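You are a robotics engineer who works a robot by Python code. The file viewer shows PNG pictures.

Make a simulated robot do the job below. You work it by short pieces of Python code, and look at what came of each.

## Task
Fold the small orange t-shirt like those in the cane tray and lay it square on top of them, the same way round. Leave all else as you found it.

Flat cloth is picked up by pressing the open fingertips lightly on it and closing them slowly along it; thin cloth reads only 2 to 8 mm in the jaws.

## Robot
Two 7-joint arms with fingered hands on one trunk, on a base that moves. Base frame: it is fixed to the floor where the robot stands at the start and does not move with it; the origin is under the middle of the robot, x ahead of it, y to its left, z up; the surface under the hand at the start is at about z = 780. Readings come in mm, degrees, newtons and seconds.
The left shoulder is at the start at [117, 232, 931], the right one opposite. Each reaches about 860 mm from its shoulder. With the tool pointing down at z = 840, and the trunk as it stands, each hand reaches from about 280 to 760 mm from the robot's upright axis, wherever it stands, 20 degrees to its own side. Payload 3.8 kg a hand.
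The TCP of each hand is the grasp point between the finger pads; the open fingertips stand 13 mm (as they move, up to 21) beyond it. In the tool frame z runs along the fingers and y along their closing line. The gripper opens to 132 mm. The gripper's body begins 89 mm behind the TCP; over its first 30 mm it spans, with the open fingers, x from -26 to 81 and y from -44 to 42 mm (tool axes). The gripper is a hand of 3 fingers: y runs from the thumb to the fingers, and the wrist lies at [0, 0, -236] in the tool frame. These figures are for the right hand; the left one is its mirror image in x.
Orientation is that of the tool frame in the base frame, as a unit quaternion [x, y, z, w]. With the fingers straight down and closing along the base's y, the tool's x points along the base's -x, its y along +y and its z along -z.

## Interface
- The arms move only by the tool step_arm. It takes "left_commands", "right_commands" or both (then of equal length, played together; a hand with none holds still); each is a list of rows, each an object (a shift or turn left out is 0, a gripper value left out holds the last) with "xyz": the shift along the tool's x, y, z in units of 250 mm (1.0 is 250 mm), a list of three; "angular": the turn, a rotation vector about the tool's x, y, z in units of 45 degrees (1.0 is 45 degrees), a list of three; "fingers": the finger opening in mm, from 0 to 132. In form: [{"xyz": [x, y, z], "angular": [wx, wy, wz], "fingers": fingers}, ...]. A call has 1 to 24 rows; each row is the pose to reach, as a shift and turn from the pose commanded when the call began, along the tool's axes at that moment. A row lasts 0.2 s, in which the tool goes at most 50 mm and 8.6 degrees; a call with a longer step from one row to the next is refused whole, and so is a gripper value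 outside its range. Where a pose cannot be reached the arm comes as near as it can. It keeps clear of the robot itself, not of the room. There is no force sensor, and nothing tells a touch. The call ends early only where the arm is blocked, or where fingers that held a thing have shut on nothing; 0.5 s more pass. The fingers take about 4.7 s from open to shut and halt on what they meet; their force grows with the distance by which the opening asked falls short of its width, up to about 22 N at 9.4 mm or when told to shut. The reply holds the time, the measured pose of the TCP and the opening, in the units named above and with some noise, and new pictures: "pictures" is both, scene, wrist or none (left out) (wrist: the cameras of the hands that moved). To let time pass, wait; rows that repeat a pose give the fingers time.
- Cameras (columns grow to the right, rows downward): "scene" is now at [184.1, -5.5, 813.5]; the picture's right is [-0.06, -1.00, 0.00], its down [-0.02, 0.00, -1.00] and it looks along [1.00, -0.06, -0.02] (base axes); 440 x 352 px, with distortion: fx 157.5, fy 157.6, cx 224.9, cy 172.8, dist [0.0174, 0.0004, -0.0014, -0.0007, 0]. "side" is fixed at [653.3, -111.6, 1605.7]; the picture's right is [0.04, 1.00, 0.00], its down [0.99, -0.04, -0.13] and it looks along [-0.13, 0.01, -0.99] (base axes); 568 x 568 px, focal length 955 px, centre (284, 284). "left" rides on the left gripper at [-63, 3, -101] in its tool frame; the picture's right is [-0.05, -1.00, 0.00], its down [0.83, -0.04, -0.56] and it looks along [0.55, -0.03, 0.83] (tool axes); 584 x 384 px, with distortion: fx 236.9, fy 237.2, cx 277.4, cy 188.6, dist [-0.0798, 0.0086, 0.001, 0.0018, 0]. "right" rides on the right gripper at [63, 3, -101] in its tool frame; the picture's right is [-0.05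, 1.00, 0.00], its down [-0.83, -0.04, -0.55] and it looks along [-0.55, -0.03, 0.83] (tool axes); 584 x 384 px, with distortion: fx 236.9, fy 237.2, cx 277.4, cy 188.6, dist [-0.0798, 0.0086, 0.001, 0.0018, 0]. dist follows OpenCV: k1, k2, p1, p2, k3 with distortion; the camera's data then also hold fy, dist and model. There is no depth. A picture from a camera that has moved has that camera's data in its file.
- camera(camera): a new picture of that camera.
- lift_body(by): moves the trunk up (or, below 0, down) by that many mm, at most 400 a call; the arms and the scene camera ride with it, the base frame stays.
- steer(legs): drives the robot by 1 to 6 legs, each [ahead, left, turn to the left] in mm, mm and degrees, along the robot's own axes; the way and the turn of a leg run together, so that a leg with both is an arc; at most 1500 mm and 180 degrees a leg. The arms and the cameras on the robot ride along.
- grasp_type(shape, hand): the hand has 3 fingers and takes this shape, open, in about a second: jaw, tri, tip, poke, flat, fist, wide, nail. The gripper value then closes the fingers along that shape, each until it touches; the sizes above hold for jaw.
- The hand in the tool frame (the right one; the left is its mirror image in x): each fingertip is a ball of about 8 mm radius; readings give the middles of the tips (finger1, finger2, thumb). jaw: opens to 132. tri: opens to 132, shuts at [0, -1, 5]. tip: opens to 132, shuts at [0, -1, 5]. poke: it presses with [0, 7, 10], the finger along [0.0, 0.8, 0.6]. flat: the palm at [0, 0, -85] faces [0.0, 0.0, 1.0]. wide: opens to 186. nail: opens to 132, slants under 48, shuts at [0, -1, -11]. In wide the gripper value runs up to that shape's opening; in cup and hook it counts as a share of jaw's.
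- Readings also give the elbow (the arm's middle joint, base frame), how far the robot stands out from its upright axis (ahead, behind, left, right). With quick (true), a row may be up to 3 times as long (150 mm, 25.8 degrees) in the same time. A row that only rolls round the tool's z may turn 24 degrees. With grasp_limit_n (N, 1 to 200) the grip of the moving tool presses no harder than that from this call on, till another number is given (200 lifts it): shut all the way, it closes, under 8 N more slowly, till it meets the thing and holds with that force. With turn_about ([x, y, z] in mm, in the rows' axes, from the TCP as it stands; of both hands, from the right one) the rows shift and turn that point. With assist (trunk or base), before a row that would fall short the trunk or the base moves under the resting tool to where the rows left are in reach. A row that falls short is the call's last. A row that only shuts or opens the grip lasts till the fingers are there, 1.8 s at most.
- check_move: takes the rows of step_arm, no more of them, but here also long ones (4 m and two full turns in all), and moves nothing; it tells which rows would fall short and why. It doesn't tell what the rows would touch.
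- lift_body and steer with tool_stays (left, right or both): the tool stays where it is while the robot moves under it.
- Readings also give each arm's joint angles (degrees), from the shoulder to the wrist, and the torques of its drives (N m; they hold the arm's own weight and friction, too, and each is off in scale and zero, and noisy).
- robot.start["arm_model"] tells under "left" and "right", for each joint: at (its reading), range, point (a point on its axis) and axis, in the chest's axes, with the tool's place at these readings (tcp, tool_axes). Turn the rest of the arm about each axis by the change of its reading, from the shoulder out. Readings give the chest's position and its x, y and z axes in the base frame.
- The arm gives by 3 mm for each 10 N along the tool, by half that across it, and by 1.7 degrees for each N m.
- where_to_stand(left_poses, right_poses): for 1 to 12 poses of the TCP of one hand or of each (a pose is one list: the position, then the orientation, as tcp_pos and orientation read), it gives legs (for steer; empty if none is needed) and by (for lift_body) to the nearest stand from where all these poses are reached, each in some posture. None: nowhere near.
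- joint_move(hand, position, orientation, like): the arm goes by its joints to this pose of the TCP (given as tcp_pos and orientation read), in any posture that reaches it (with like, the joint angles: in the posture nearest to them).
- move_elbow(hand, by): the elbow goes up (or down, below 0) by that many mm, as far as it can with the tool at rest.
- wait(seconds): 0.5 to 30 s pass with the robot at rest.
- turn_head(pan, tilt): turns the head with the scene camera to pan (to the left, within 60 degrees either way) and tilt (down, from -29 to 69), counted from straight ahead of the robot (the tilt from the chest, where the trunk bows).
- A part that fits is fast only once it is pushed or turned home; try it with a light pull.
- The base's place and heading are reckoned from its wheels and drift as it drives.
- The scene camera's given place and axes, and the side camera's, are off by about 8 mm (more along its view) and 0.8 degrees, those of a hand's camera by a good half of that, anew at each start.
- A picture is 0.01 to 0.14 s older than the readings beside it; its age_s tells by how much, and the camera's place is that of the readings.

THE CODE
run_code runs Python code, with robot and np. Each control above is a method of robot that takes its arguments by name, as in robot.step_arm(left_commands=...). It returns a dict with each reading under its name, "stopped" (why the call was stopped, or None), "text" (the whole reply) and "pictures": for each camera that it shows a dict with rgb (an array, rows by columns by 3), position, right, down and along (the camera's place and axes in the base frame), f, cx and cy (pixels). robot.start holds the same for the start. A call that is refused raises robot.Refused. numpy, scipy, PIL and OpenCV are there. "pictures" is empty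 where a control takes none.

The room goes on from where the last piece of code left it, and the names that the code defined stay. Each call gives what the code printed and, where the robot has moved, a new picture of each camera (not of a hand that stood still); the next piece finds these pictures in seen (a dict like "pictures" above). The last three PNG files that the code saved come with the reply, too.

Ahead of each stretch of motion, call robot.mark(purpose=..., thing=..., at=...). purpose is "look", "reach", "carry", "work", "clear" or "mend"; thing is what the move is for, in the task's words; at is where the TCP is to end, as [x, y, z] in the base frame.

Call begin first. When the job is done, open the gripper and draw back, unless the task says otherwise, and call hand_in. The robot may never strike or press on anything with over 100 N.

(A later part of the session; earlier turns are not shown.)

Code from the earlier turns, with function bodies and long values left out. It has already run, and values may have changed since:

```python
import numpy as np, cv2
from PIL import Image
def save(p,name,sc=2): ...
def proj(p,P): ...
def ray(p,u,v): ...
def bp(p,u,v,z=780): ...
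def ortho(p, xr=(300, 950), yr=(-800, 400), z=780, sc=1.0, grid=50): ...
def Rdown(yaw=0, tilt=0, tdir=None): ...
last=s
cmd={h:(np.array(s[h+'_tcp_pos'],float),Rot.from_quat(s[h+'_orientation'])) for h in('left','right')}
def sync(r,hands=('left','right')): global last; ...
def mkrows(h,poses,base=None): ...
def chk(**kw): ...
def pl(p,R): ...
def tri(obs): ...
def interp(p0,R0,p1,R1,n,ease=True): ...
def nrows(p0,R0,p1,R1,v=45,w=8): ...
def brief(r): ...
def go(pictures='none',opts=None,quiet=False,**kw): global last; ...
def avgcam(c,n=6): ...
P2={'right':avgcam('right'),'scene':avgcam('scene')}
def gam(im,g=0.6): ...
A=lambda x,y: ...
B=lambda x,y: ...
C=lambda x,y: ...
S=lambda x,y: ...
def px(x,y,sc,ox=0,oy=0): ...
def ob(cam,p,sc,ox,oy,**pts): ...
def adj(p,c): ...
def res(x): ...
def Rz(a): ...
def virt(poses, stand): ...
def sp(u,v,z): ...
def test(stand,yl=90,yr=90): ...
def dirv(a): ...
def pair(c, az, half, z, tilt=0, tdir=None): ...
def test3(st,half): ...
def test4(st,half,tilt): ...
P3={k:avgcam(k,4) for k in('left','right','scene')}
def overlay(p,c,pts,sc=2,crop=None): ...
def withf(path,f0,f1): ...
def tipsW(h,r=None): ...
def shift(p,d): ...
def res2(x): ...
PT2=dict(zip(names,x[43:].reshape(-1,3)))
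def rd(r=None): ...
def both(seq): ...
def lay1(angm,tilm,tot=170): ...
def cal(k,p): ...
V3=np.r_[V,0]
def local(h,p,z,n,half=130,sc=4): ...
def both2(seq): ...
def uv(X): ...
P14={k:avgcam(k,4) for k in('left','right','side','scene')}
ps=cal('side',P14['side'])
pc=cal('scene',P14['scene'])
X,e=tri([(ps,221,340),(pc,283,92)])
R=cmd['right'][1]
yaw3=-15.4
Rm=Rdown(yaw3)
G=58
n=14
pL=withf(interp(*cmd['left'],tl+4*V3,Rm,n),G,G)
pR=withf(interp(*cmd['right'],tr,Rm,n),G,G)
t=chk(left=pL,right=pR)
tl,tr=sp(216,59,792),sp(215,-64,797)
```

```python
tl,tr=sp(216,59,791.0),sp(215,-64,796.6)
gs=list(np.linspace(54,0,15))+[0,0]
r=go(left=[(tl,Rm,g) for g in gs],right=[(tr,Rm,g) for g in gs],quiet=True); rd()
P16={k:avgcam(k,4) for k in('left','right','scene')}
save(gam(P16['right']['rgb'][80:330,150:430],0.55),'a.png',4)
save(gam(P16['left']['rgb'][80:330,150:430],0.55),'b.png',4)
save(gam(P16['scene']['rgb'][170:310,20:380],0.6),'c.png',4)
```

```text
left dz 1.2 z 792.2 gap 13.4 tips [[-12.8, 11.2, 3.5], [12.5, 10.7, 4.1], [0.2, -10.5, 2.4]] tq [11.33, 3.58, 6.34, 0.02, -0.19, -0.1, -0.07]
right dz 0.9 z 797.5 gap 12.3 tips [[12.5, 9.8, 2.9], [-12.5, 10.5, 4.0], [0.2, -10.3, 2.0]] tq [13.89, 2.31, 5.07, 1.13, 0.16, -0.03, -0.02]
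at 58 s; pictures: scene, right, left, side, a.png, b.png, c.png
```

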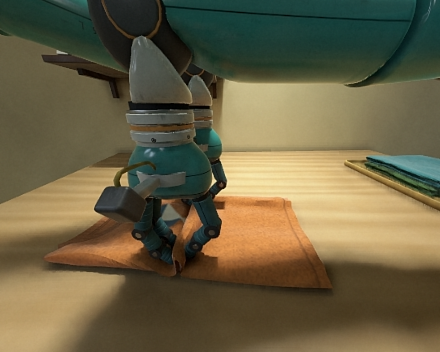

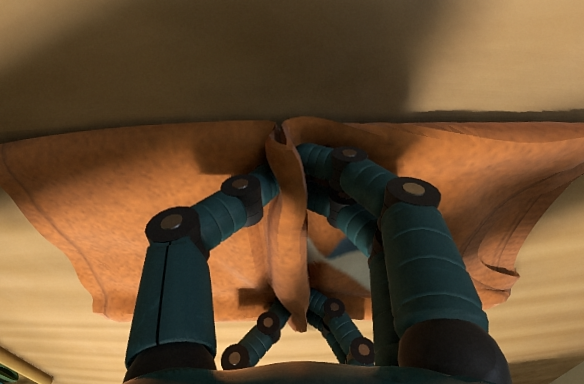

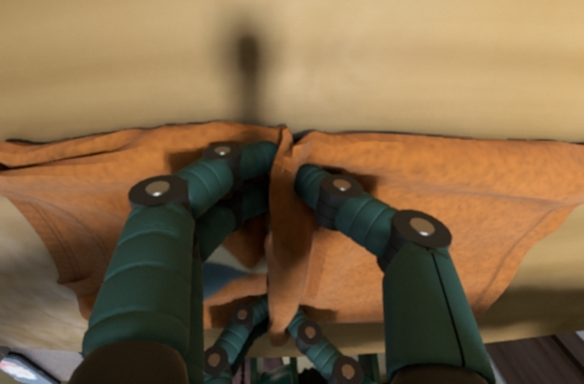

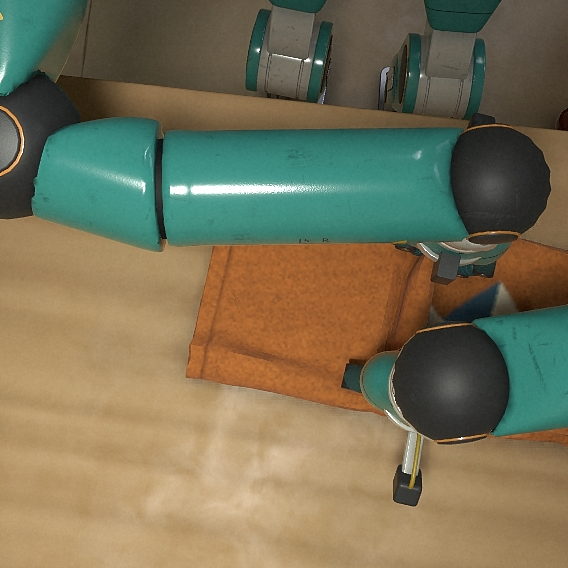

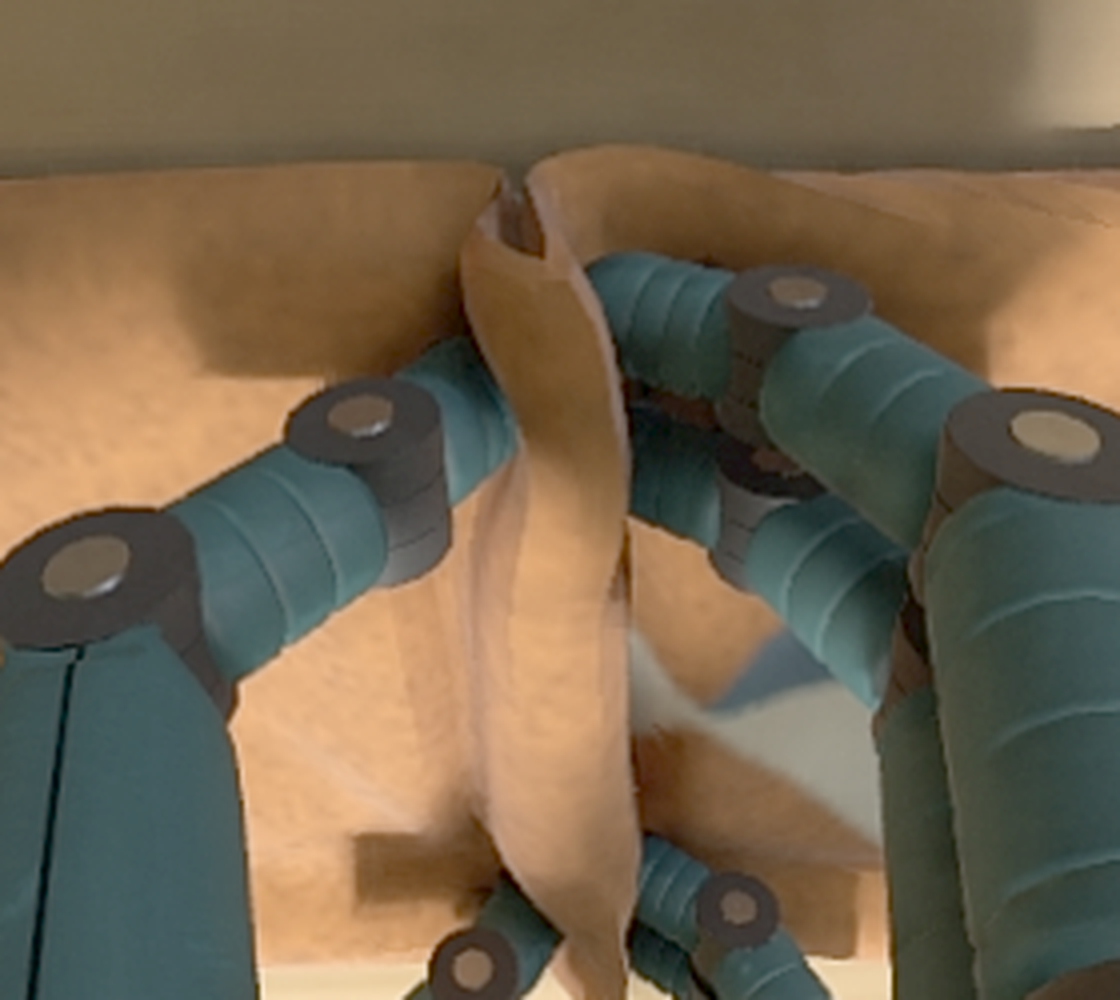

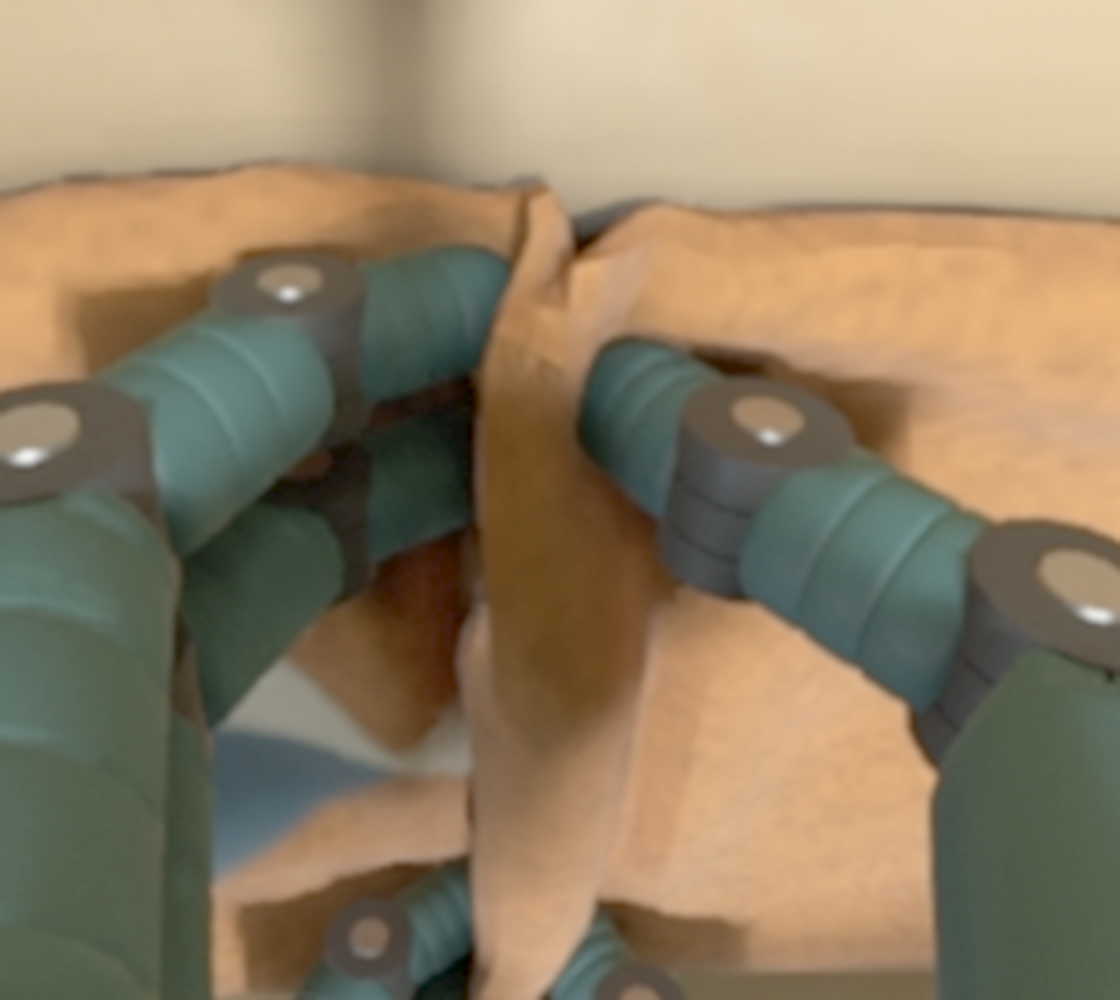

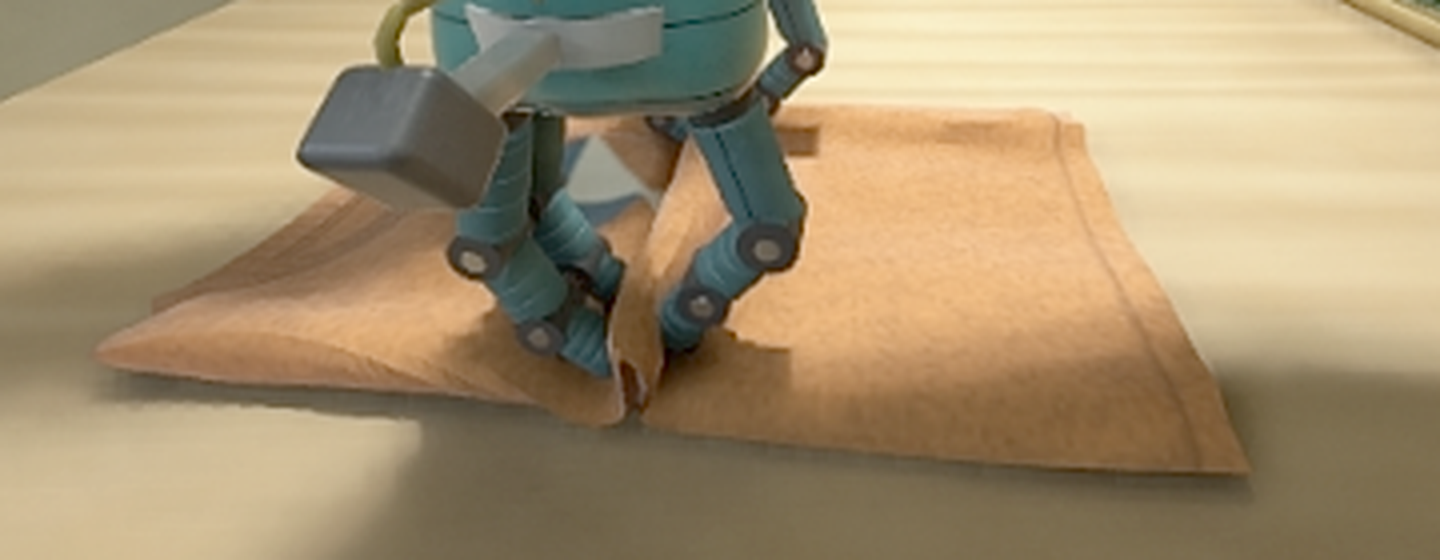

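```python
tl0,tr0=tl.copy(),tr.copy()
cen=(tl0+tr0)/2; hv=(tl0-tr0)/2; hv[2]=0
def held(c,ang,dz,til=0,zmix=0):
    # c: centre xy, ang: turn from the grasp, dz: height over the grasp, til: fingers toward the collar side
    d=Rz(ang).apply(hv); R=Rdown(yaw3+ang,til,yaw3+ang+90)
    return (np.r_[np.asarray(c)[:2]+d[:2],tl0[2]+dz],R),(np.r_[np.asarray(c)[:2]-d[:2],tr0[2]+dz],R)
def mvof(seq): return dict(left=[q[0] for q in seq],right=[q[1] for q in seq])
lift=[held(cen,0,dz) for dz in(5,15,31,51,73,96,119,142,164,184,201,214,222)]
turn=[held(cen+np.array([-10,-20,0])*f,96*f,222+40*min(1,f*1.6)) for f in np.linspace(0,1,12)[1:]]
print(chk(**mvof(lift+turn)))
t=chk(**mvof(lift))
if 'every row' in t:
    robot.mark(purpose="work",thing="the orange t-shirt, fold in half",at=lift[-1][1][0].round().tolist())
    r=go(**mvof(lift)); rd()
    P17={k:avgcam(k,4) for k in('left','right','scene')}
    save(gam(P17['scene']['rgb'][40:300,80:300],0.6),'c.png',4)
```

```text
every row is in reach
left fingertips at the last pose, as now bent (base frame): [[568.0, 58.0, 1049.0], [565.0, 34.0, 1049.0], [588.0, 42.0, 1051.0]]
right fingertips at the last pose, as now bent (base frame): [[545.0, -87.0, 1055.0], [548.0, -63.0, 1054.0], [567.0, -78.0, 1056.0]]
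t 60.6 stopped None
left [636.9, -12.5, 1013.4] cmd [ 636.9  -12.5 1013. ] gap 12.6 q [122.7, 49.1, -77.2, 92.4, -73.2, 93.2, -24.5] elb [562.1, 276.0, 1224.1]
right [516.9, 19.6, 1018.1] cmd [ 518.3   20.  1018.6] gap 11.8 q [121.2, 30.6, -64.3, 101.3, 104.1, -99.1, 14.7] elb [485.0, -272.0, 1200.9]
chest [169.1, 15.9, 1116.0] base [140.6, 22.1, -10.0]
["left joints allow a turn about the tool's z of: [150.0, -230.0]", "right joints allow a turn about the tool's z of: [190.0, -180.0]"]
left dz 0.4 z 1013.4 gap 12.6 tips [[-12.8, 11.2, 3.5], [12.5, 10.7, 4.1], [0.2, -10.5, 2.4]] tq [12.67, 3.18, 8.37, -1.45, -0.16, 0.01, -0.03]
right dz -0.5 z 1018.1 gap 11.8 tips [[12.5, 9.8, 2.9], [-12.5, 10.5, 4.0], [0.2, -10.3, 2.0]] tq [15.37, 4.26, 6.29, -1.63, 0.06, 0.0, -0.04]
at 63 s; pictures: scene, right, left, side, c.png
```

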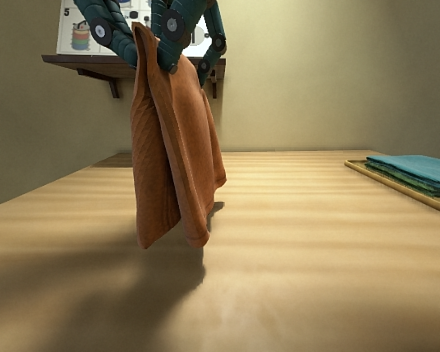

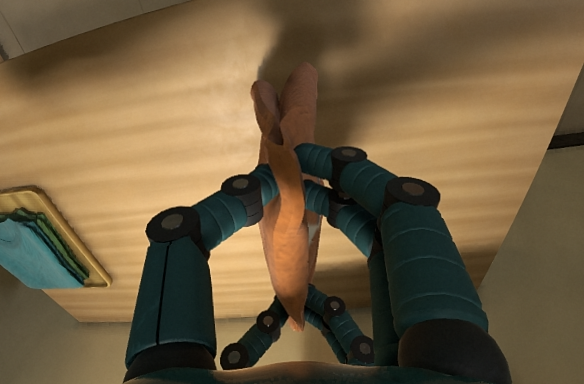

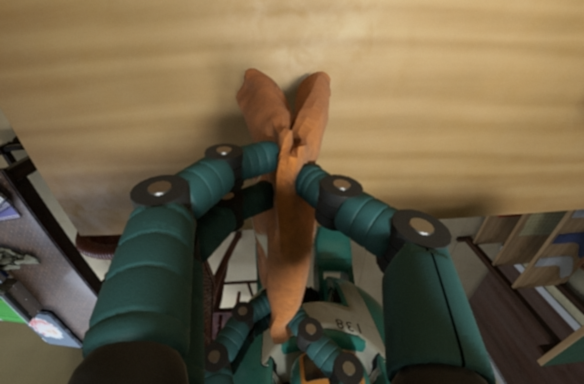

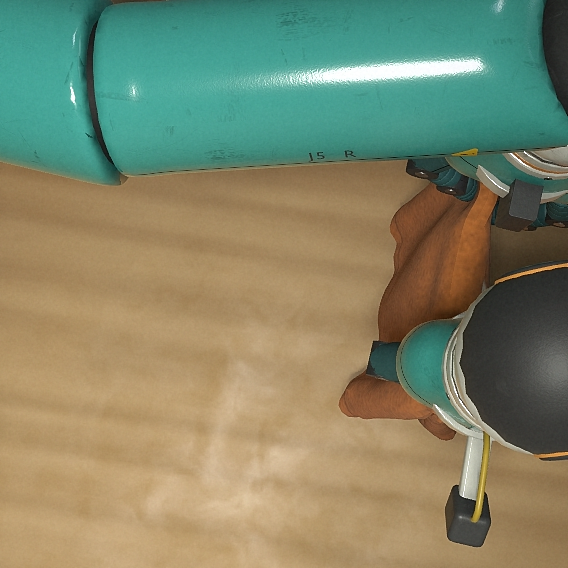

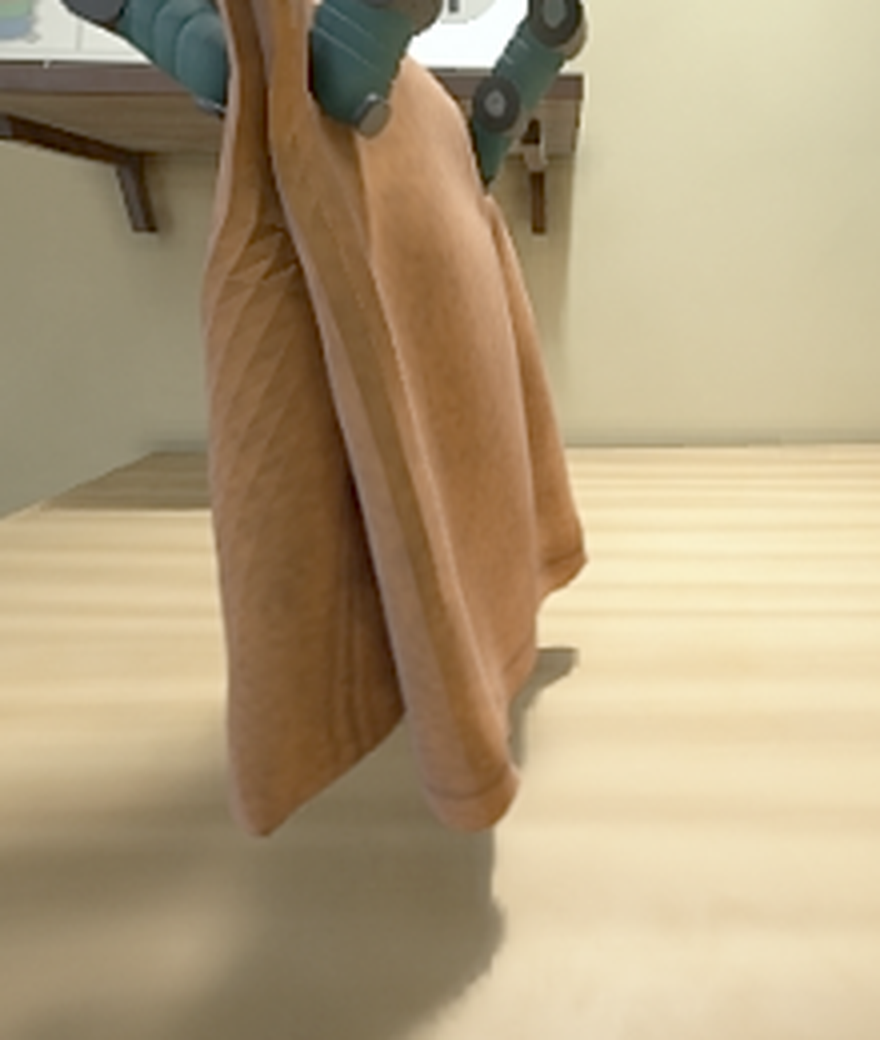

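```python
c2=cen+np.array([-25,-15,0.])
fs=np.arange(1,19)/18; fs=0.4*fs+0.6*(3*fs**2-2*fs**3)
turn=[held(cen*(1-f)+c2*f,95.4*f,222+34*min(1,f*1.4)) for f in fs]
t=chk(**mvof(turn)); print(t)
if 'every row' in t:
    robot.mark(purpose="carry",thing="the folded orange t-shirt to the cane tray",at=[712,-702,845])
    r=go(**mvof(turn))
save(P2['scene']['rgb'][80:352,300:440],'a.png',4)
save(gam(P2['right']['rgb'][150:384,0:160]),'b.png',4)
save(gam(P3['right']['rgb'][150:384,0:160]),'c.png',4)
```

```text
every row is in reach
left fingertips at the last pose, as now bent (base frame): [[554.0, 63.0, 1043.0], [550.0, 39.0, 1043.0], [574.0, 47.0, 1045.0]]
right fingertips at the last pose, as now bent (base frame): [[529.0, -82.0, 1049.0], [532.0, -58.0, 1048.0], [551.0, -74.0, 1050.0]]
t 66.7 stopped None
left [563.5, 48.9, 1046.2] cmd [ 563.2   49.3 1047. ] gap 9.2 q [133.8, 63.8, -84.2, 113.3, -62.7, 87.9, 76.9] elb [522.1, 346.0, 1278.0]
right [540.9, -71.6, 1052.0] cmd [ 542.   -71.8 1052.6] gap 10.6 q [121.8, 46.0, -64.2, 104.2, 109.1, -100.8, -91.9] elb [454.9, -351.0, 1221.7]
chest [169.1, 15.9, 1115.7] base [140.6, 22.1, -10.0]
["left joints allow a turn about the tool's z of: [260.0, -100.0]", "right joints allow a turn about the tool's z of: [290.0, -80.0]"]
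at 67 s; pictures: scene, right, left, side, a.png, b.png, c.png
```

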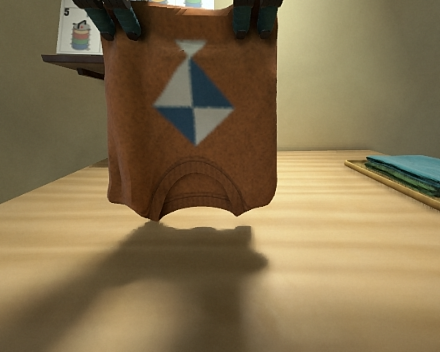

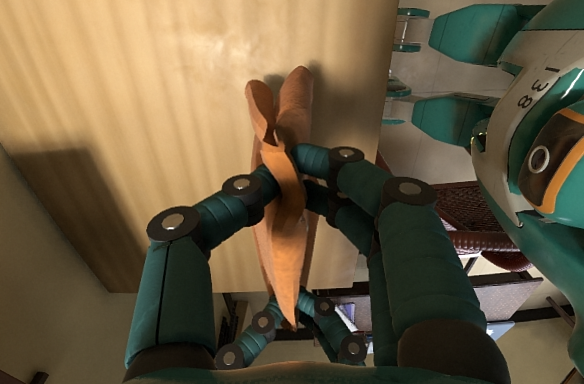

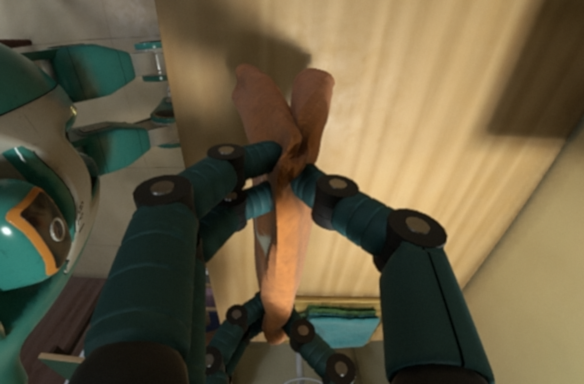

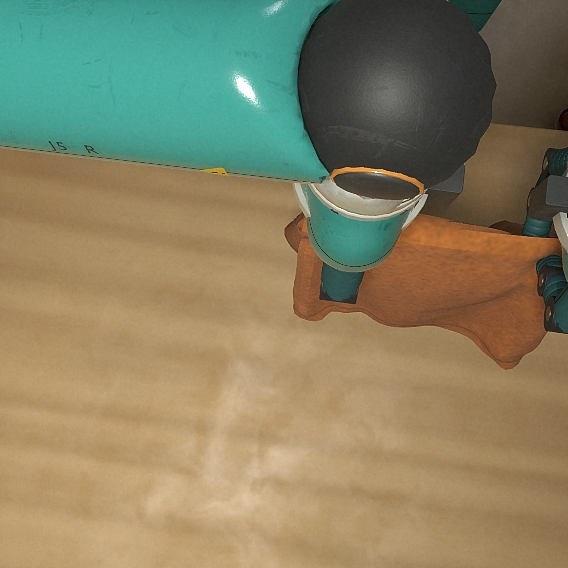

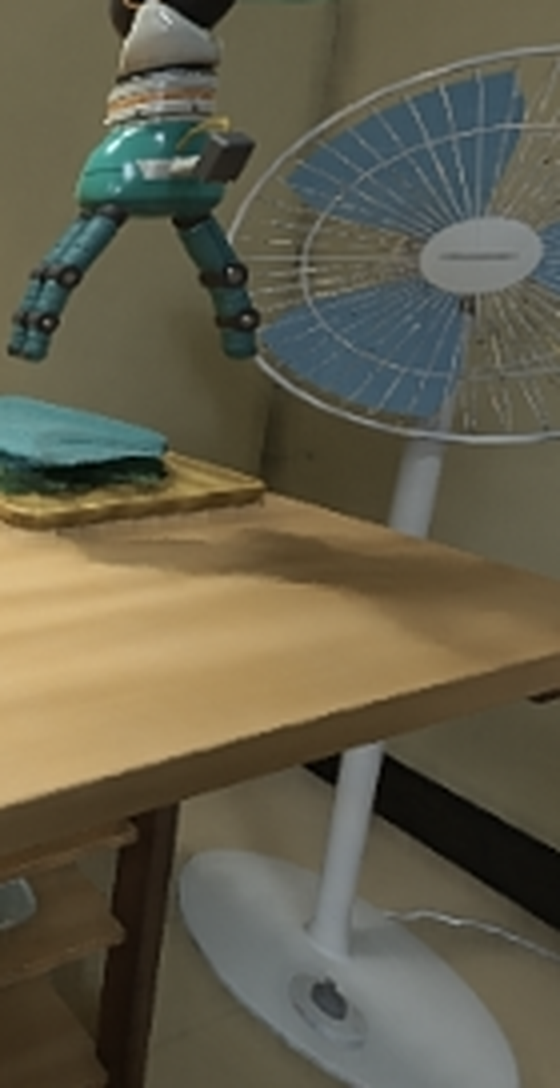

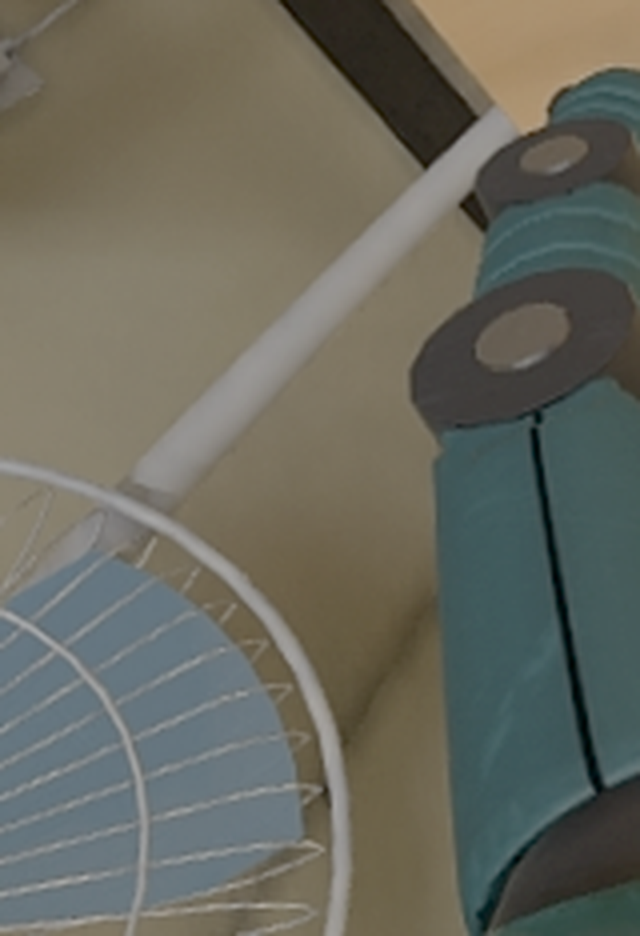

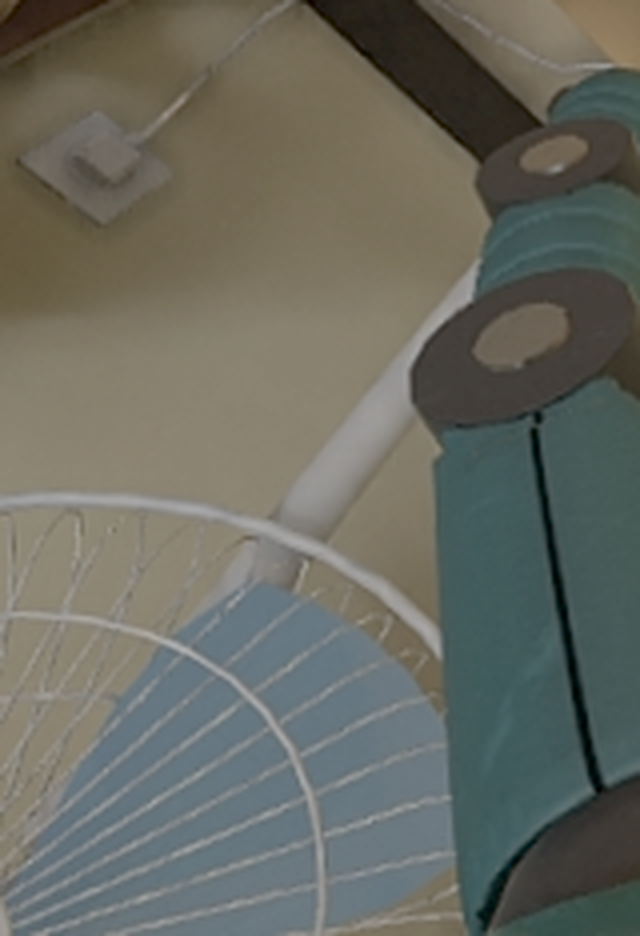

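```python
sc_=cal('scene',P2['scene']); r2=cal('right',P2['right']); r3=cal('right',P3['right'])
print(tri([(sc_,300+432/4,80+417/4),(r2,95/4,150+548/4),(r3,258/4,150+582/4)]))
print(tri([(sc_,300+262/4,80+333/4),(r2,302/4,150+840/4)]))
print(tri([(sc_,300+482/4,80+255/4),(r3,-25/4,150+925/4)]))
SA=-8.8; A3=dirv(SA); B3=dirv(SA+90)
far=(PT2['bfL']+PT2['bfR'])/2; nearm=(PT2['bsL']+PT2['bsR'])/2
print(far,nearm,np.degrees(np.arctan2(*(far-nearm)[[1,0]])))
angF=SA+90-yaw3
def layseq(til=25):
    return [held(far-a*A3,angF,dz,t) for a,dz,t in[(205,256,0),(200,235,5),(170,200,10),(120,150,18),(70,95,til),(30,50,til)]]
for st in[(125,-520,-9),(135,-500,-9),(145,-520,-9)]:
    for til in(15,25):
        m=mvof(layseq(til)); print(st,til,chk(left=virt(m['left'],st),right=virt(m['right'],st)).split('\n')[:-2])
```

```text
(array([  515., -1156.,   801.]), [[-0.3, 0.2], [0.3, 0.3], [-0.9, 0.0]])
(array([  657., -1079.,   893.]), [[-0.5, 0.1], [-1.3, 0.0]])
(array([  497., -1103.,   979.]), [[-3.8, 3.3], [-15.9, 10.2]])
[ 753.0401136  -645.90540637  824.24085859] [ 569.86973887 -618.73548661  822.08654774] -8.437243314915392
(125, -520, -9) 15 ['left hand would fall short: row 6 (row 6: the arm is stretched; short by 9.0 mm and 0.0 degrees; the last pose is in reach with the trunk moved by -50.0 mm; with assist the robot looks for a place from which the rows are in reach)']
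(125, -520, -9) 25 ['left hand would fall short: row 5, 6 (row 5: the arm is stretched; short by 5.0 mm and 0.0 degrees; no clear posture reaches the last pose from here; it does with the base 100.0 mm ahead and 0.0 to the left; it does with the tool turned by [-5.0, -30.0, 0.0] degrees about the base axes; with assist the robot looks for a place from which the rows are in reach)', 'right hand would fall short: row 6 (row 6: the arm is stretched; short by 45.0 mm and 0.0 degrees; the last pose is in reach with the trunk moved by -150.0 mm; with assist the robot looks for a place from which the rows are in reach)']
(135, -500, -9) 15 ['left hand would fall short: row 6 (row 6: the arm is stretched; short by 10.0 mm and 0.0 degrees; the last pose is in reach with the trunk moved by -50.0 mm; with assist the robot looks for a place from which the rows are in reach)']
(135, -500, -9) 25 ['left hand would fall short: row 5, 6 (row 5: the arm is stretched; short by 5.0 mm and 0.0 degrees; no clear posture reaches the last pose from here; it does with the base 100.0 mm ahead and 0.0 to the left; it does with the tool turned by [-5.0, -30.0, 0.0] degrees about the base axes; with assist the robot looks for a place from which the rows are in reach)', 'right hand would fall short: row 6 (row 6: the arm is stretched; short by 29.0 mm and 0.0 degrees; the last pose is in reach with the trunk moved by -50.0 mm; with assist the robot looks for a place from which the rows are in reach)']
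(145, -520, -9) 15 ['every row is in reach']
(145, -520, -9) 25 ['left hand would fall short: row 6 (row 6: the arm is stretched; short by 38.0 mm and 0.0 degrees; the last pose is in reach with the trunk moved by -100.0 mm; with assist the robot looks for a place from which the rows are in reach)', 'right hand would fall short: row 6 (row 6: the arm is stretched; short by 17.0 mm and 0.0 degrees; the last pose is in reach with the trunk moved by -50.0 mm; with assist the robot looks for a place from which the rows are in reach)']
at 68 s; pictures: scene, side
```

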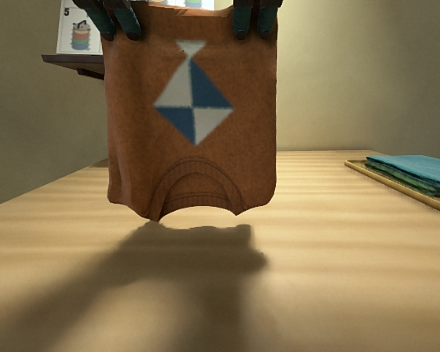

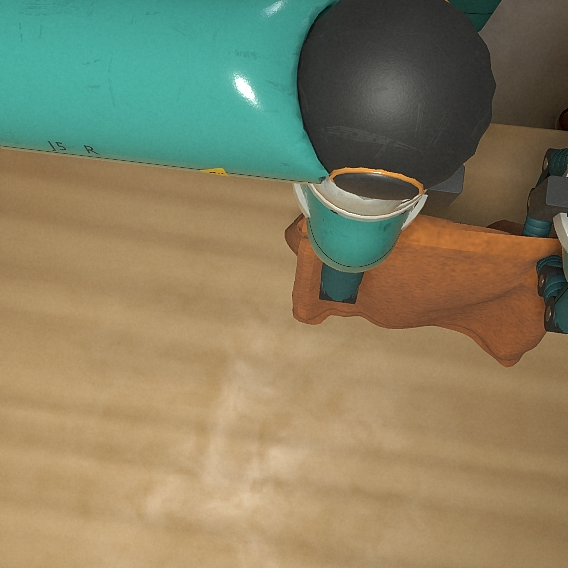

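```python
pc=cal('scene',seen['scene'])
def onplane(p,u,v,P,nrm):
    d=ray(p,u,v);o=np.asarray(p['position']); return o+d*((np.asarray(P)-o)@nrm)/(d@nrm)
cN=(cmd['left'][0]+cmd['right'][0])/2
print([onplane(pc,u,v,cN-25*dirv(-10),dirv(-10)).round() for u,v in[(153,219),(239,215),(112,203),(272,203)]])
b=last['robot x, y, heading']; st=(158,-552,-8.8)
d=Rz(-b[2]).apply([st[0]-b[0],st[1]-b[1],0]); print(d)
r=robot.steer(legs=[[float(d[0]),float(d[1]),st[2]-b[2]]]); sync(r); brief(r)
```

```text
[array([538.,  53., 835.]), array([518., -64., 840.]), array([547., 100., 861.]), array([ 510., -106.,  859.])]
[ 116.8270737  -562.35665271    0.        ]
t 73.4 stopped None
left [581.2, -512.7, 1046.5] cmd [ 581.2 -512.7 1046.5] gap 9.2 q [134.0, 63.6, -84.3, 113.2, -62.6, 88.3, 77.4] elb [535.9, -218.0, 1278.9]
right [561.2, -633.9, 1051.9] cmd [ 561.2 -633.9 1051.9] gap 9.2 q [121.8, 46.0, -64.2, 104.1, 109.1, -100.8, -91.8] elb [480.1, -914.0, 1221.9]
chest [187.7, -552.2, 1115.7] base [158.6, -546.4, -9.1]
at 74 s; pictures: scene, right, left, side
```

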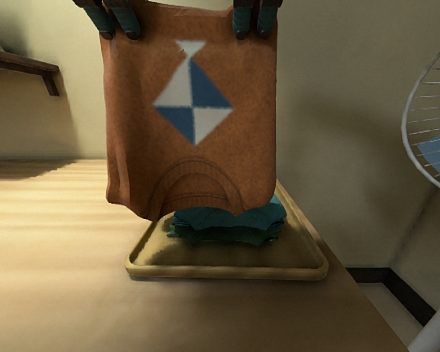

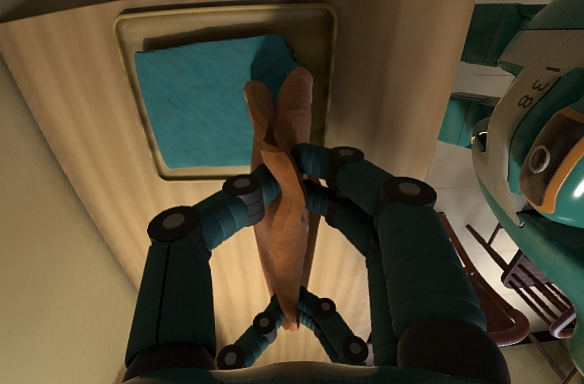

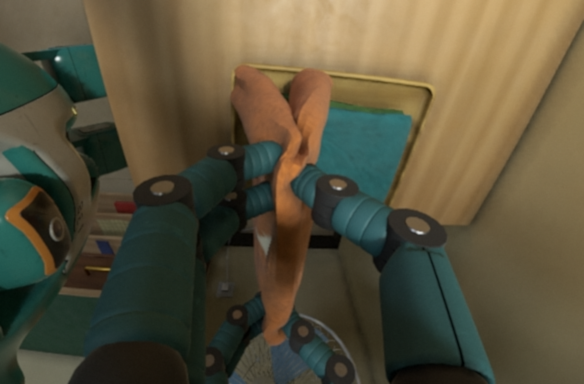

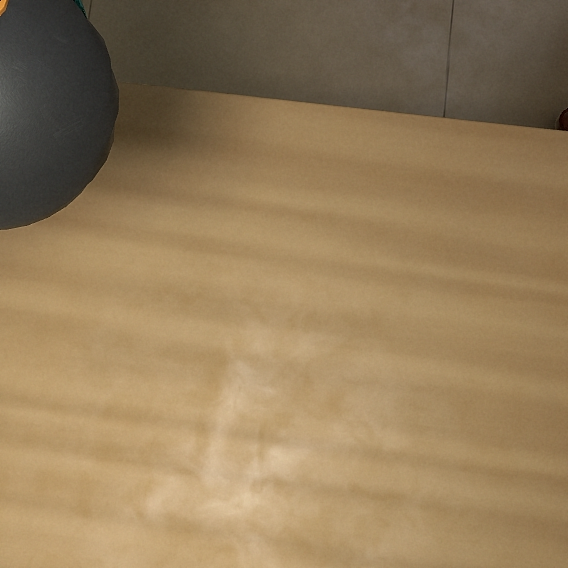

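```python
P18=dict(seen)
for k,n in(('left','a'),('right','b')):
    p=cal(k,P18[k]); p['rgb']=gam(p['rgb'],0.6)
    xr=(460,830); yr=(-780,-430); sc=3
    im=ortho(p,xr=xr,yr=yr,z=823,sc=sc)
    for nm in('bcL','bcR','bsL','bsR','bfL','bfR'):
        t=PT2[nm]; cv2.circle(im,(int((yr[1]-t[1])*sc),int((xr[1]-t[0])*sc)),6,(255,0,0),1)
    Image.fromarray(im).save(n+'.png')
p=dict(P18['scene']); p['rgb']=gam(p['rgb'],0.6)
Image.fromarray(overlay(p,'scene',[PT2[n] for n in PT2 if n[0] in 'bg'],4,(80,0,350,300))).save('c.png')
```

```text
at 74 s; pictures: a.png, b.png, c.png
```

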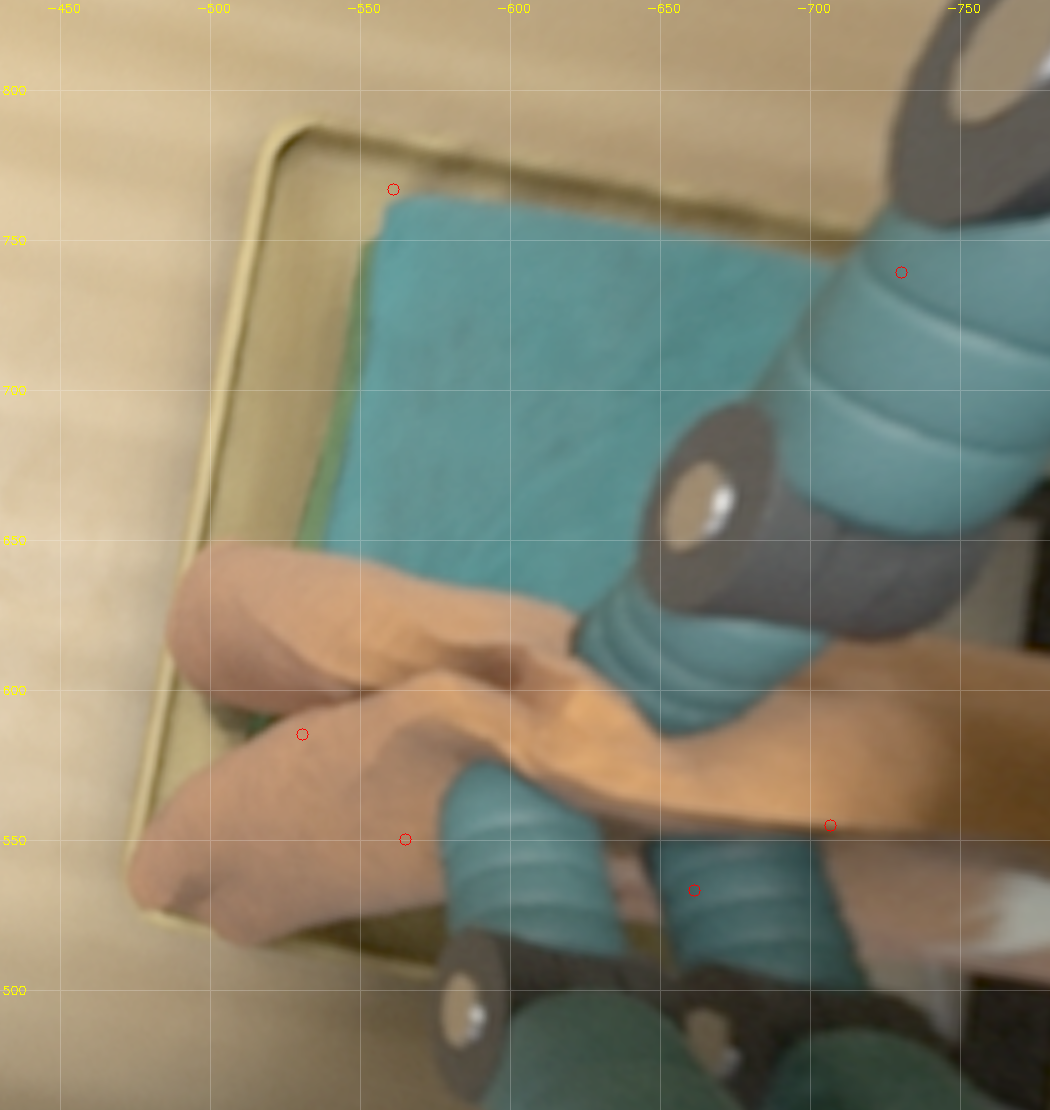

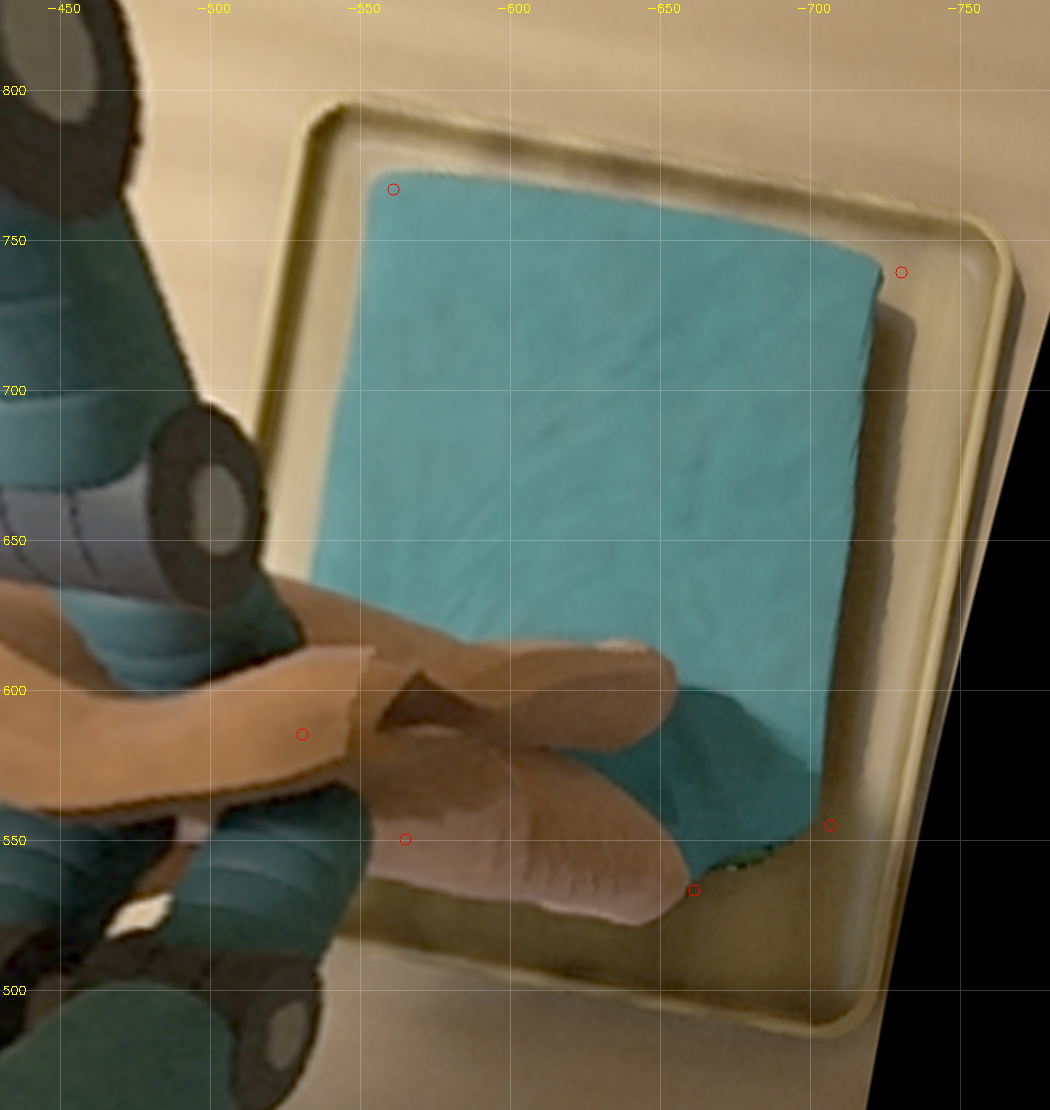

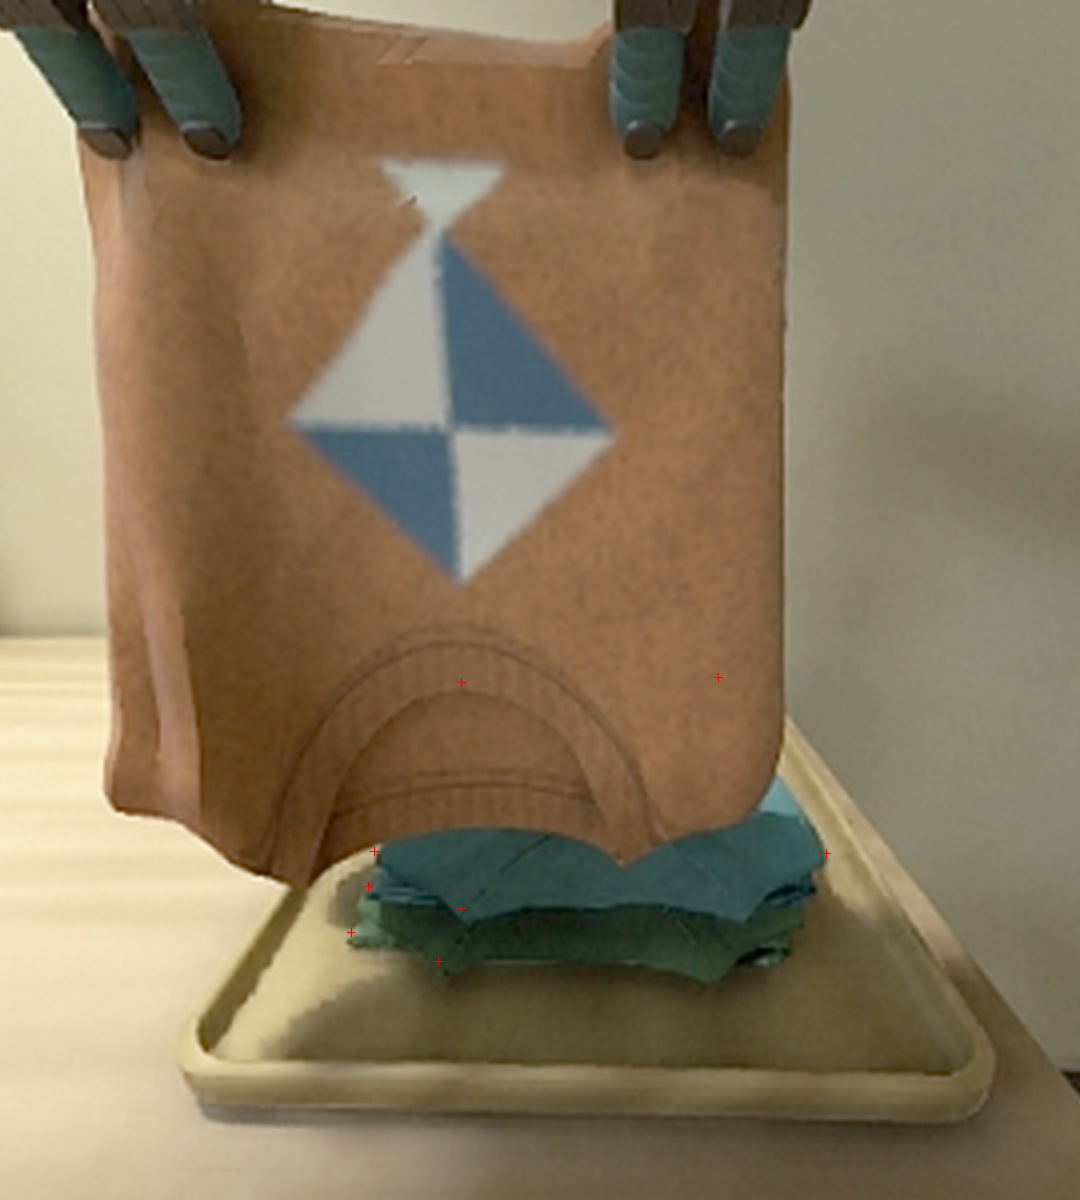

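```python
SA=-8.7; A3=dirv(SA); B3=dirv(SA+90); far=np.array([756,-641.5,0])-1*B3
angF=SA+90-yaw3
cN=(cmd['left'][0]+cmd['right'][0])/2; a0=(far-cN)[:2]@A3[:2]; l0=(cN-far)[:2]@B3[:2]
dN=cmd['left'][0]-cmd['right'][0]; ang0=np.degrees(np.arctan2(dN[1],dN[0]))-np.degrees(np.arctan2(hv[1],hv[0]))
print(a0,l0,ang0,angF,np.degrees(np.arctan2(hv[1],hv[0])),yaw3)
def hp(a,dz,til,l=0,ang=None): return held(far-a*A3+l*B3,angF if ang is None else ang,dz,til)
fs=np.arange(1,9)/8; fs=0.3*fs+0.7*(3*fs**2-2*fs**3)
pre=[hp(a0+(220-a0)*f,256-18*f**3,15*f,l0*(1-f),ang0+(angF-ang0)*f) for f in fs]
lay=[hp(a,dz,t) for a,dz,t in[(205,225,16),(170,200,18),(130,165,20),(90,122,20),(55,82,20),(26,56,20)]]
print(chk(**mvof(pre+lay)))
t=chk(**mvof(pre))
if 'every row' in t:
    r=go(**mvof(pre))
    P19={k:avgcam(k,2) for k in('left','right','scene')}
    for k,n in(('left','a'),('right','b')):
        p=cal(k,P19[k]); p['rgb']=gam(p['rgb'],0.6)
        Image.fromarray(ortho(p,xr=(430,830),yr=(-800,-430),z=830,sc=2.5)).save(n+'.png')
    save(gam(P19['scene']['rgb'][0:310,70:380],0.6),'c.png',3)
```

```text
192.98965822310504 40.46228349866612 95.96388540661889 96.7 -15.334190917235018 -15.4
every row is in reach
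left fingertips at the last pose, as now bent (base frame): [[731.0, -564.0, 847.0], [728.0, -588.0, 847.0], [747.0, -579.0, 842.0]]
right fingertips at the last pose, as now bent (base frame): [[709.0, -709.0, 852.0], [712.0, -686.0, 852.0], [730.0, -700.0, 847.0]]
t 76.1 stopped None
left [548.3, -548.2, 1029.3] cmd [ 547.6 -548.4 1029. ] gap 9.5 q [130.4, 54.7, -84.3, 104.4, -52.1, 90.6, 76.7] elb [559.0, -263.2, 1261.0]
right [529.6, -669.6, 1034.5] cmd [ 529.1 -670.  1034.6] gap 9.0 q [118.4, 51.7, -67.0, 103.3, 121.4, -101.2, -98.0] elb [467.8, -946.9, 1208.1]
chest [188.1, -552.1, 1115.2] base [158.7, -546.5, -9.1]
["left joints allow a turn about the tool's z of: [260.0, -130.0]", "right joints allow a turn about the tool's z of: [310.0, -80.0]"]
at 77 s; pictures: scene, right, left, side, a.png, b.png, c.png
```

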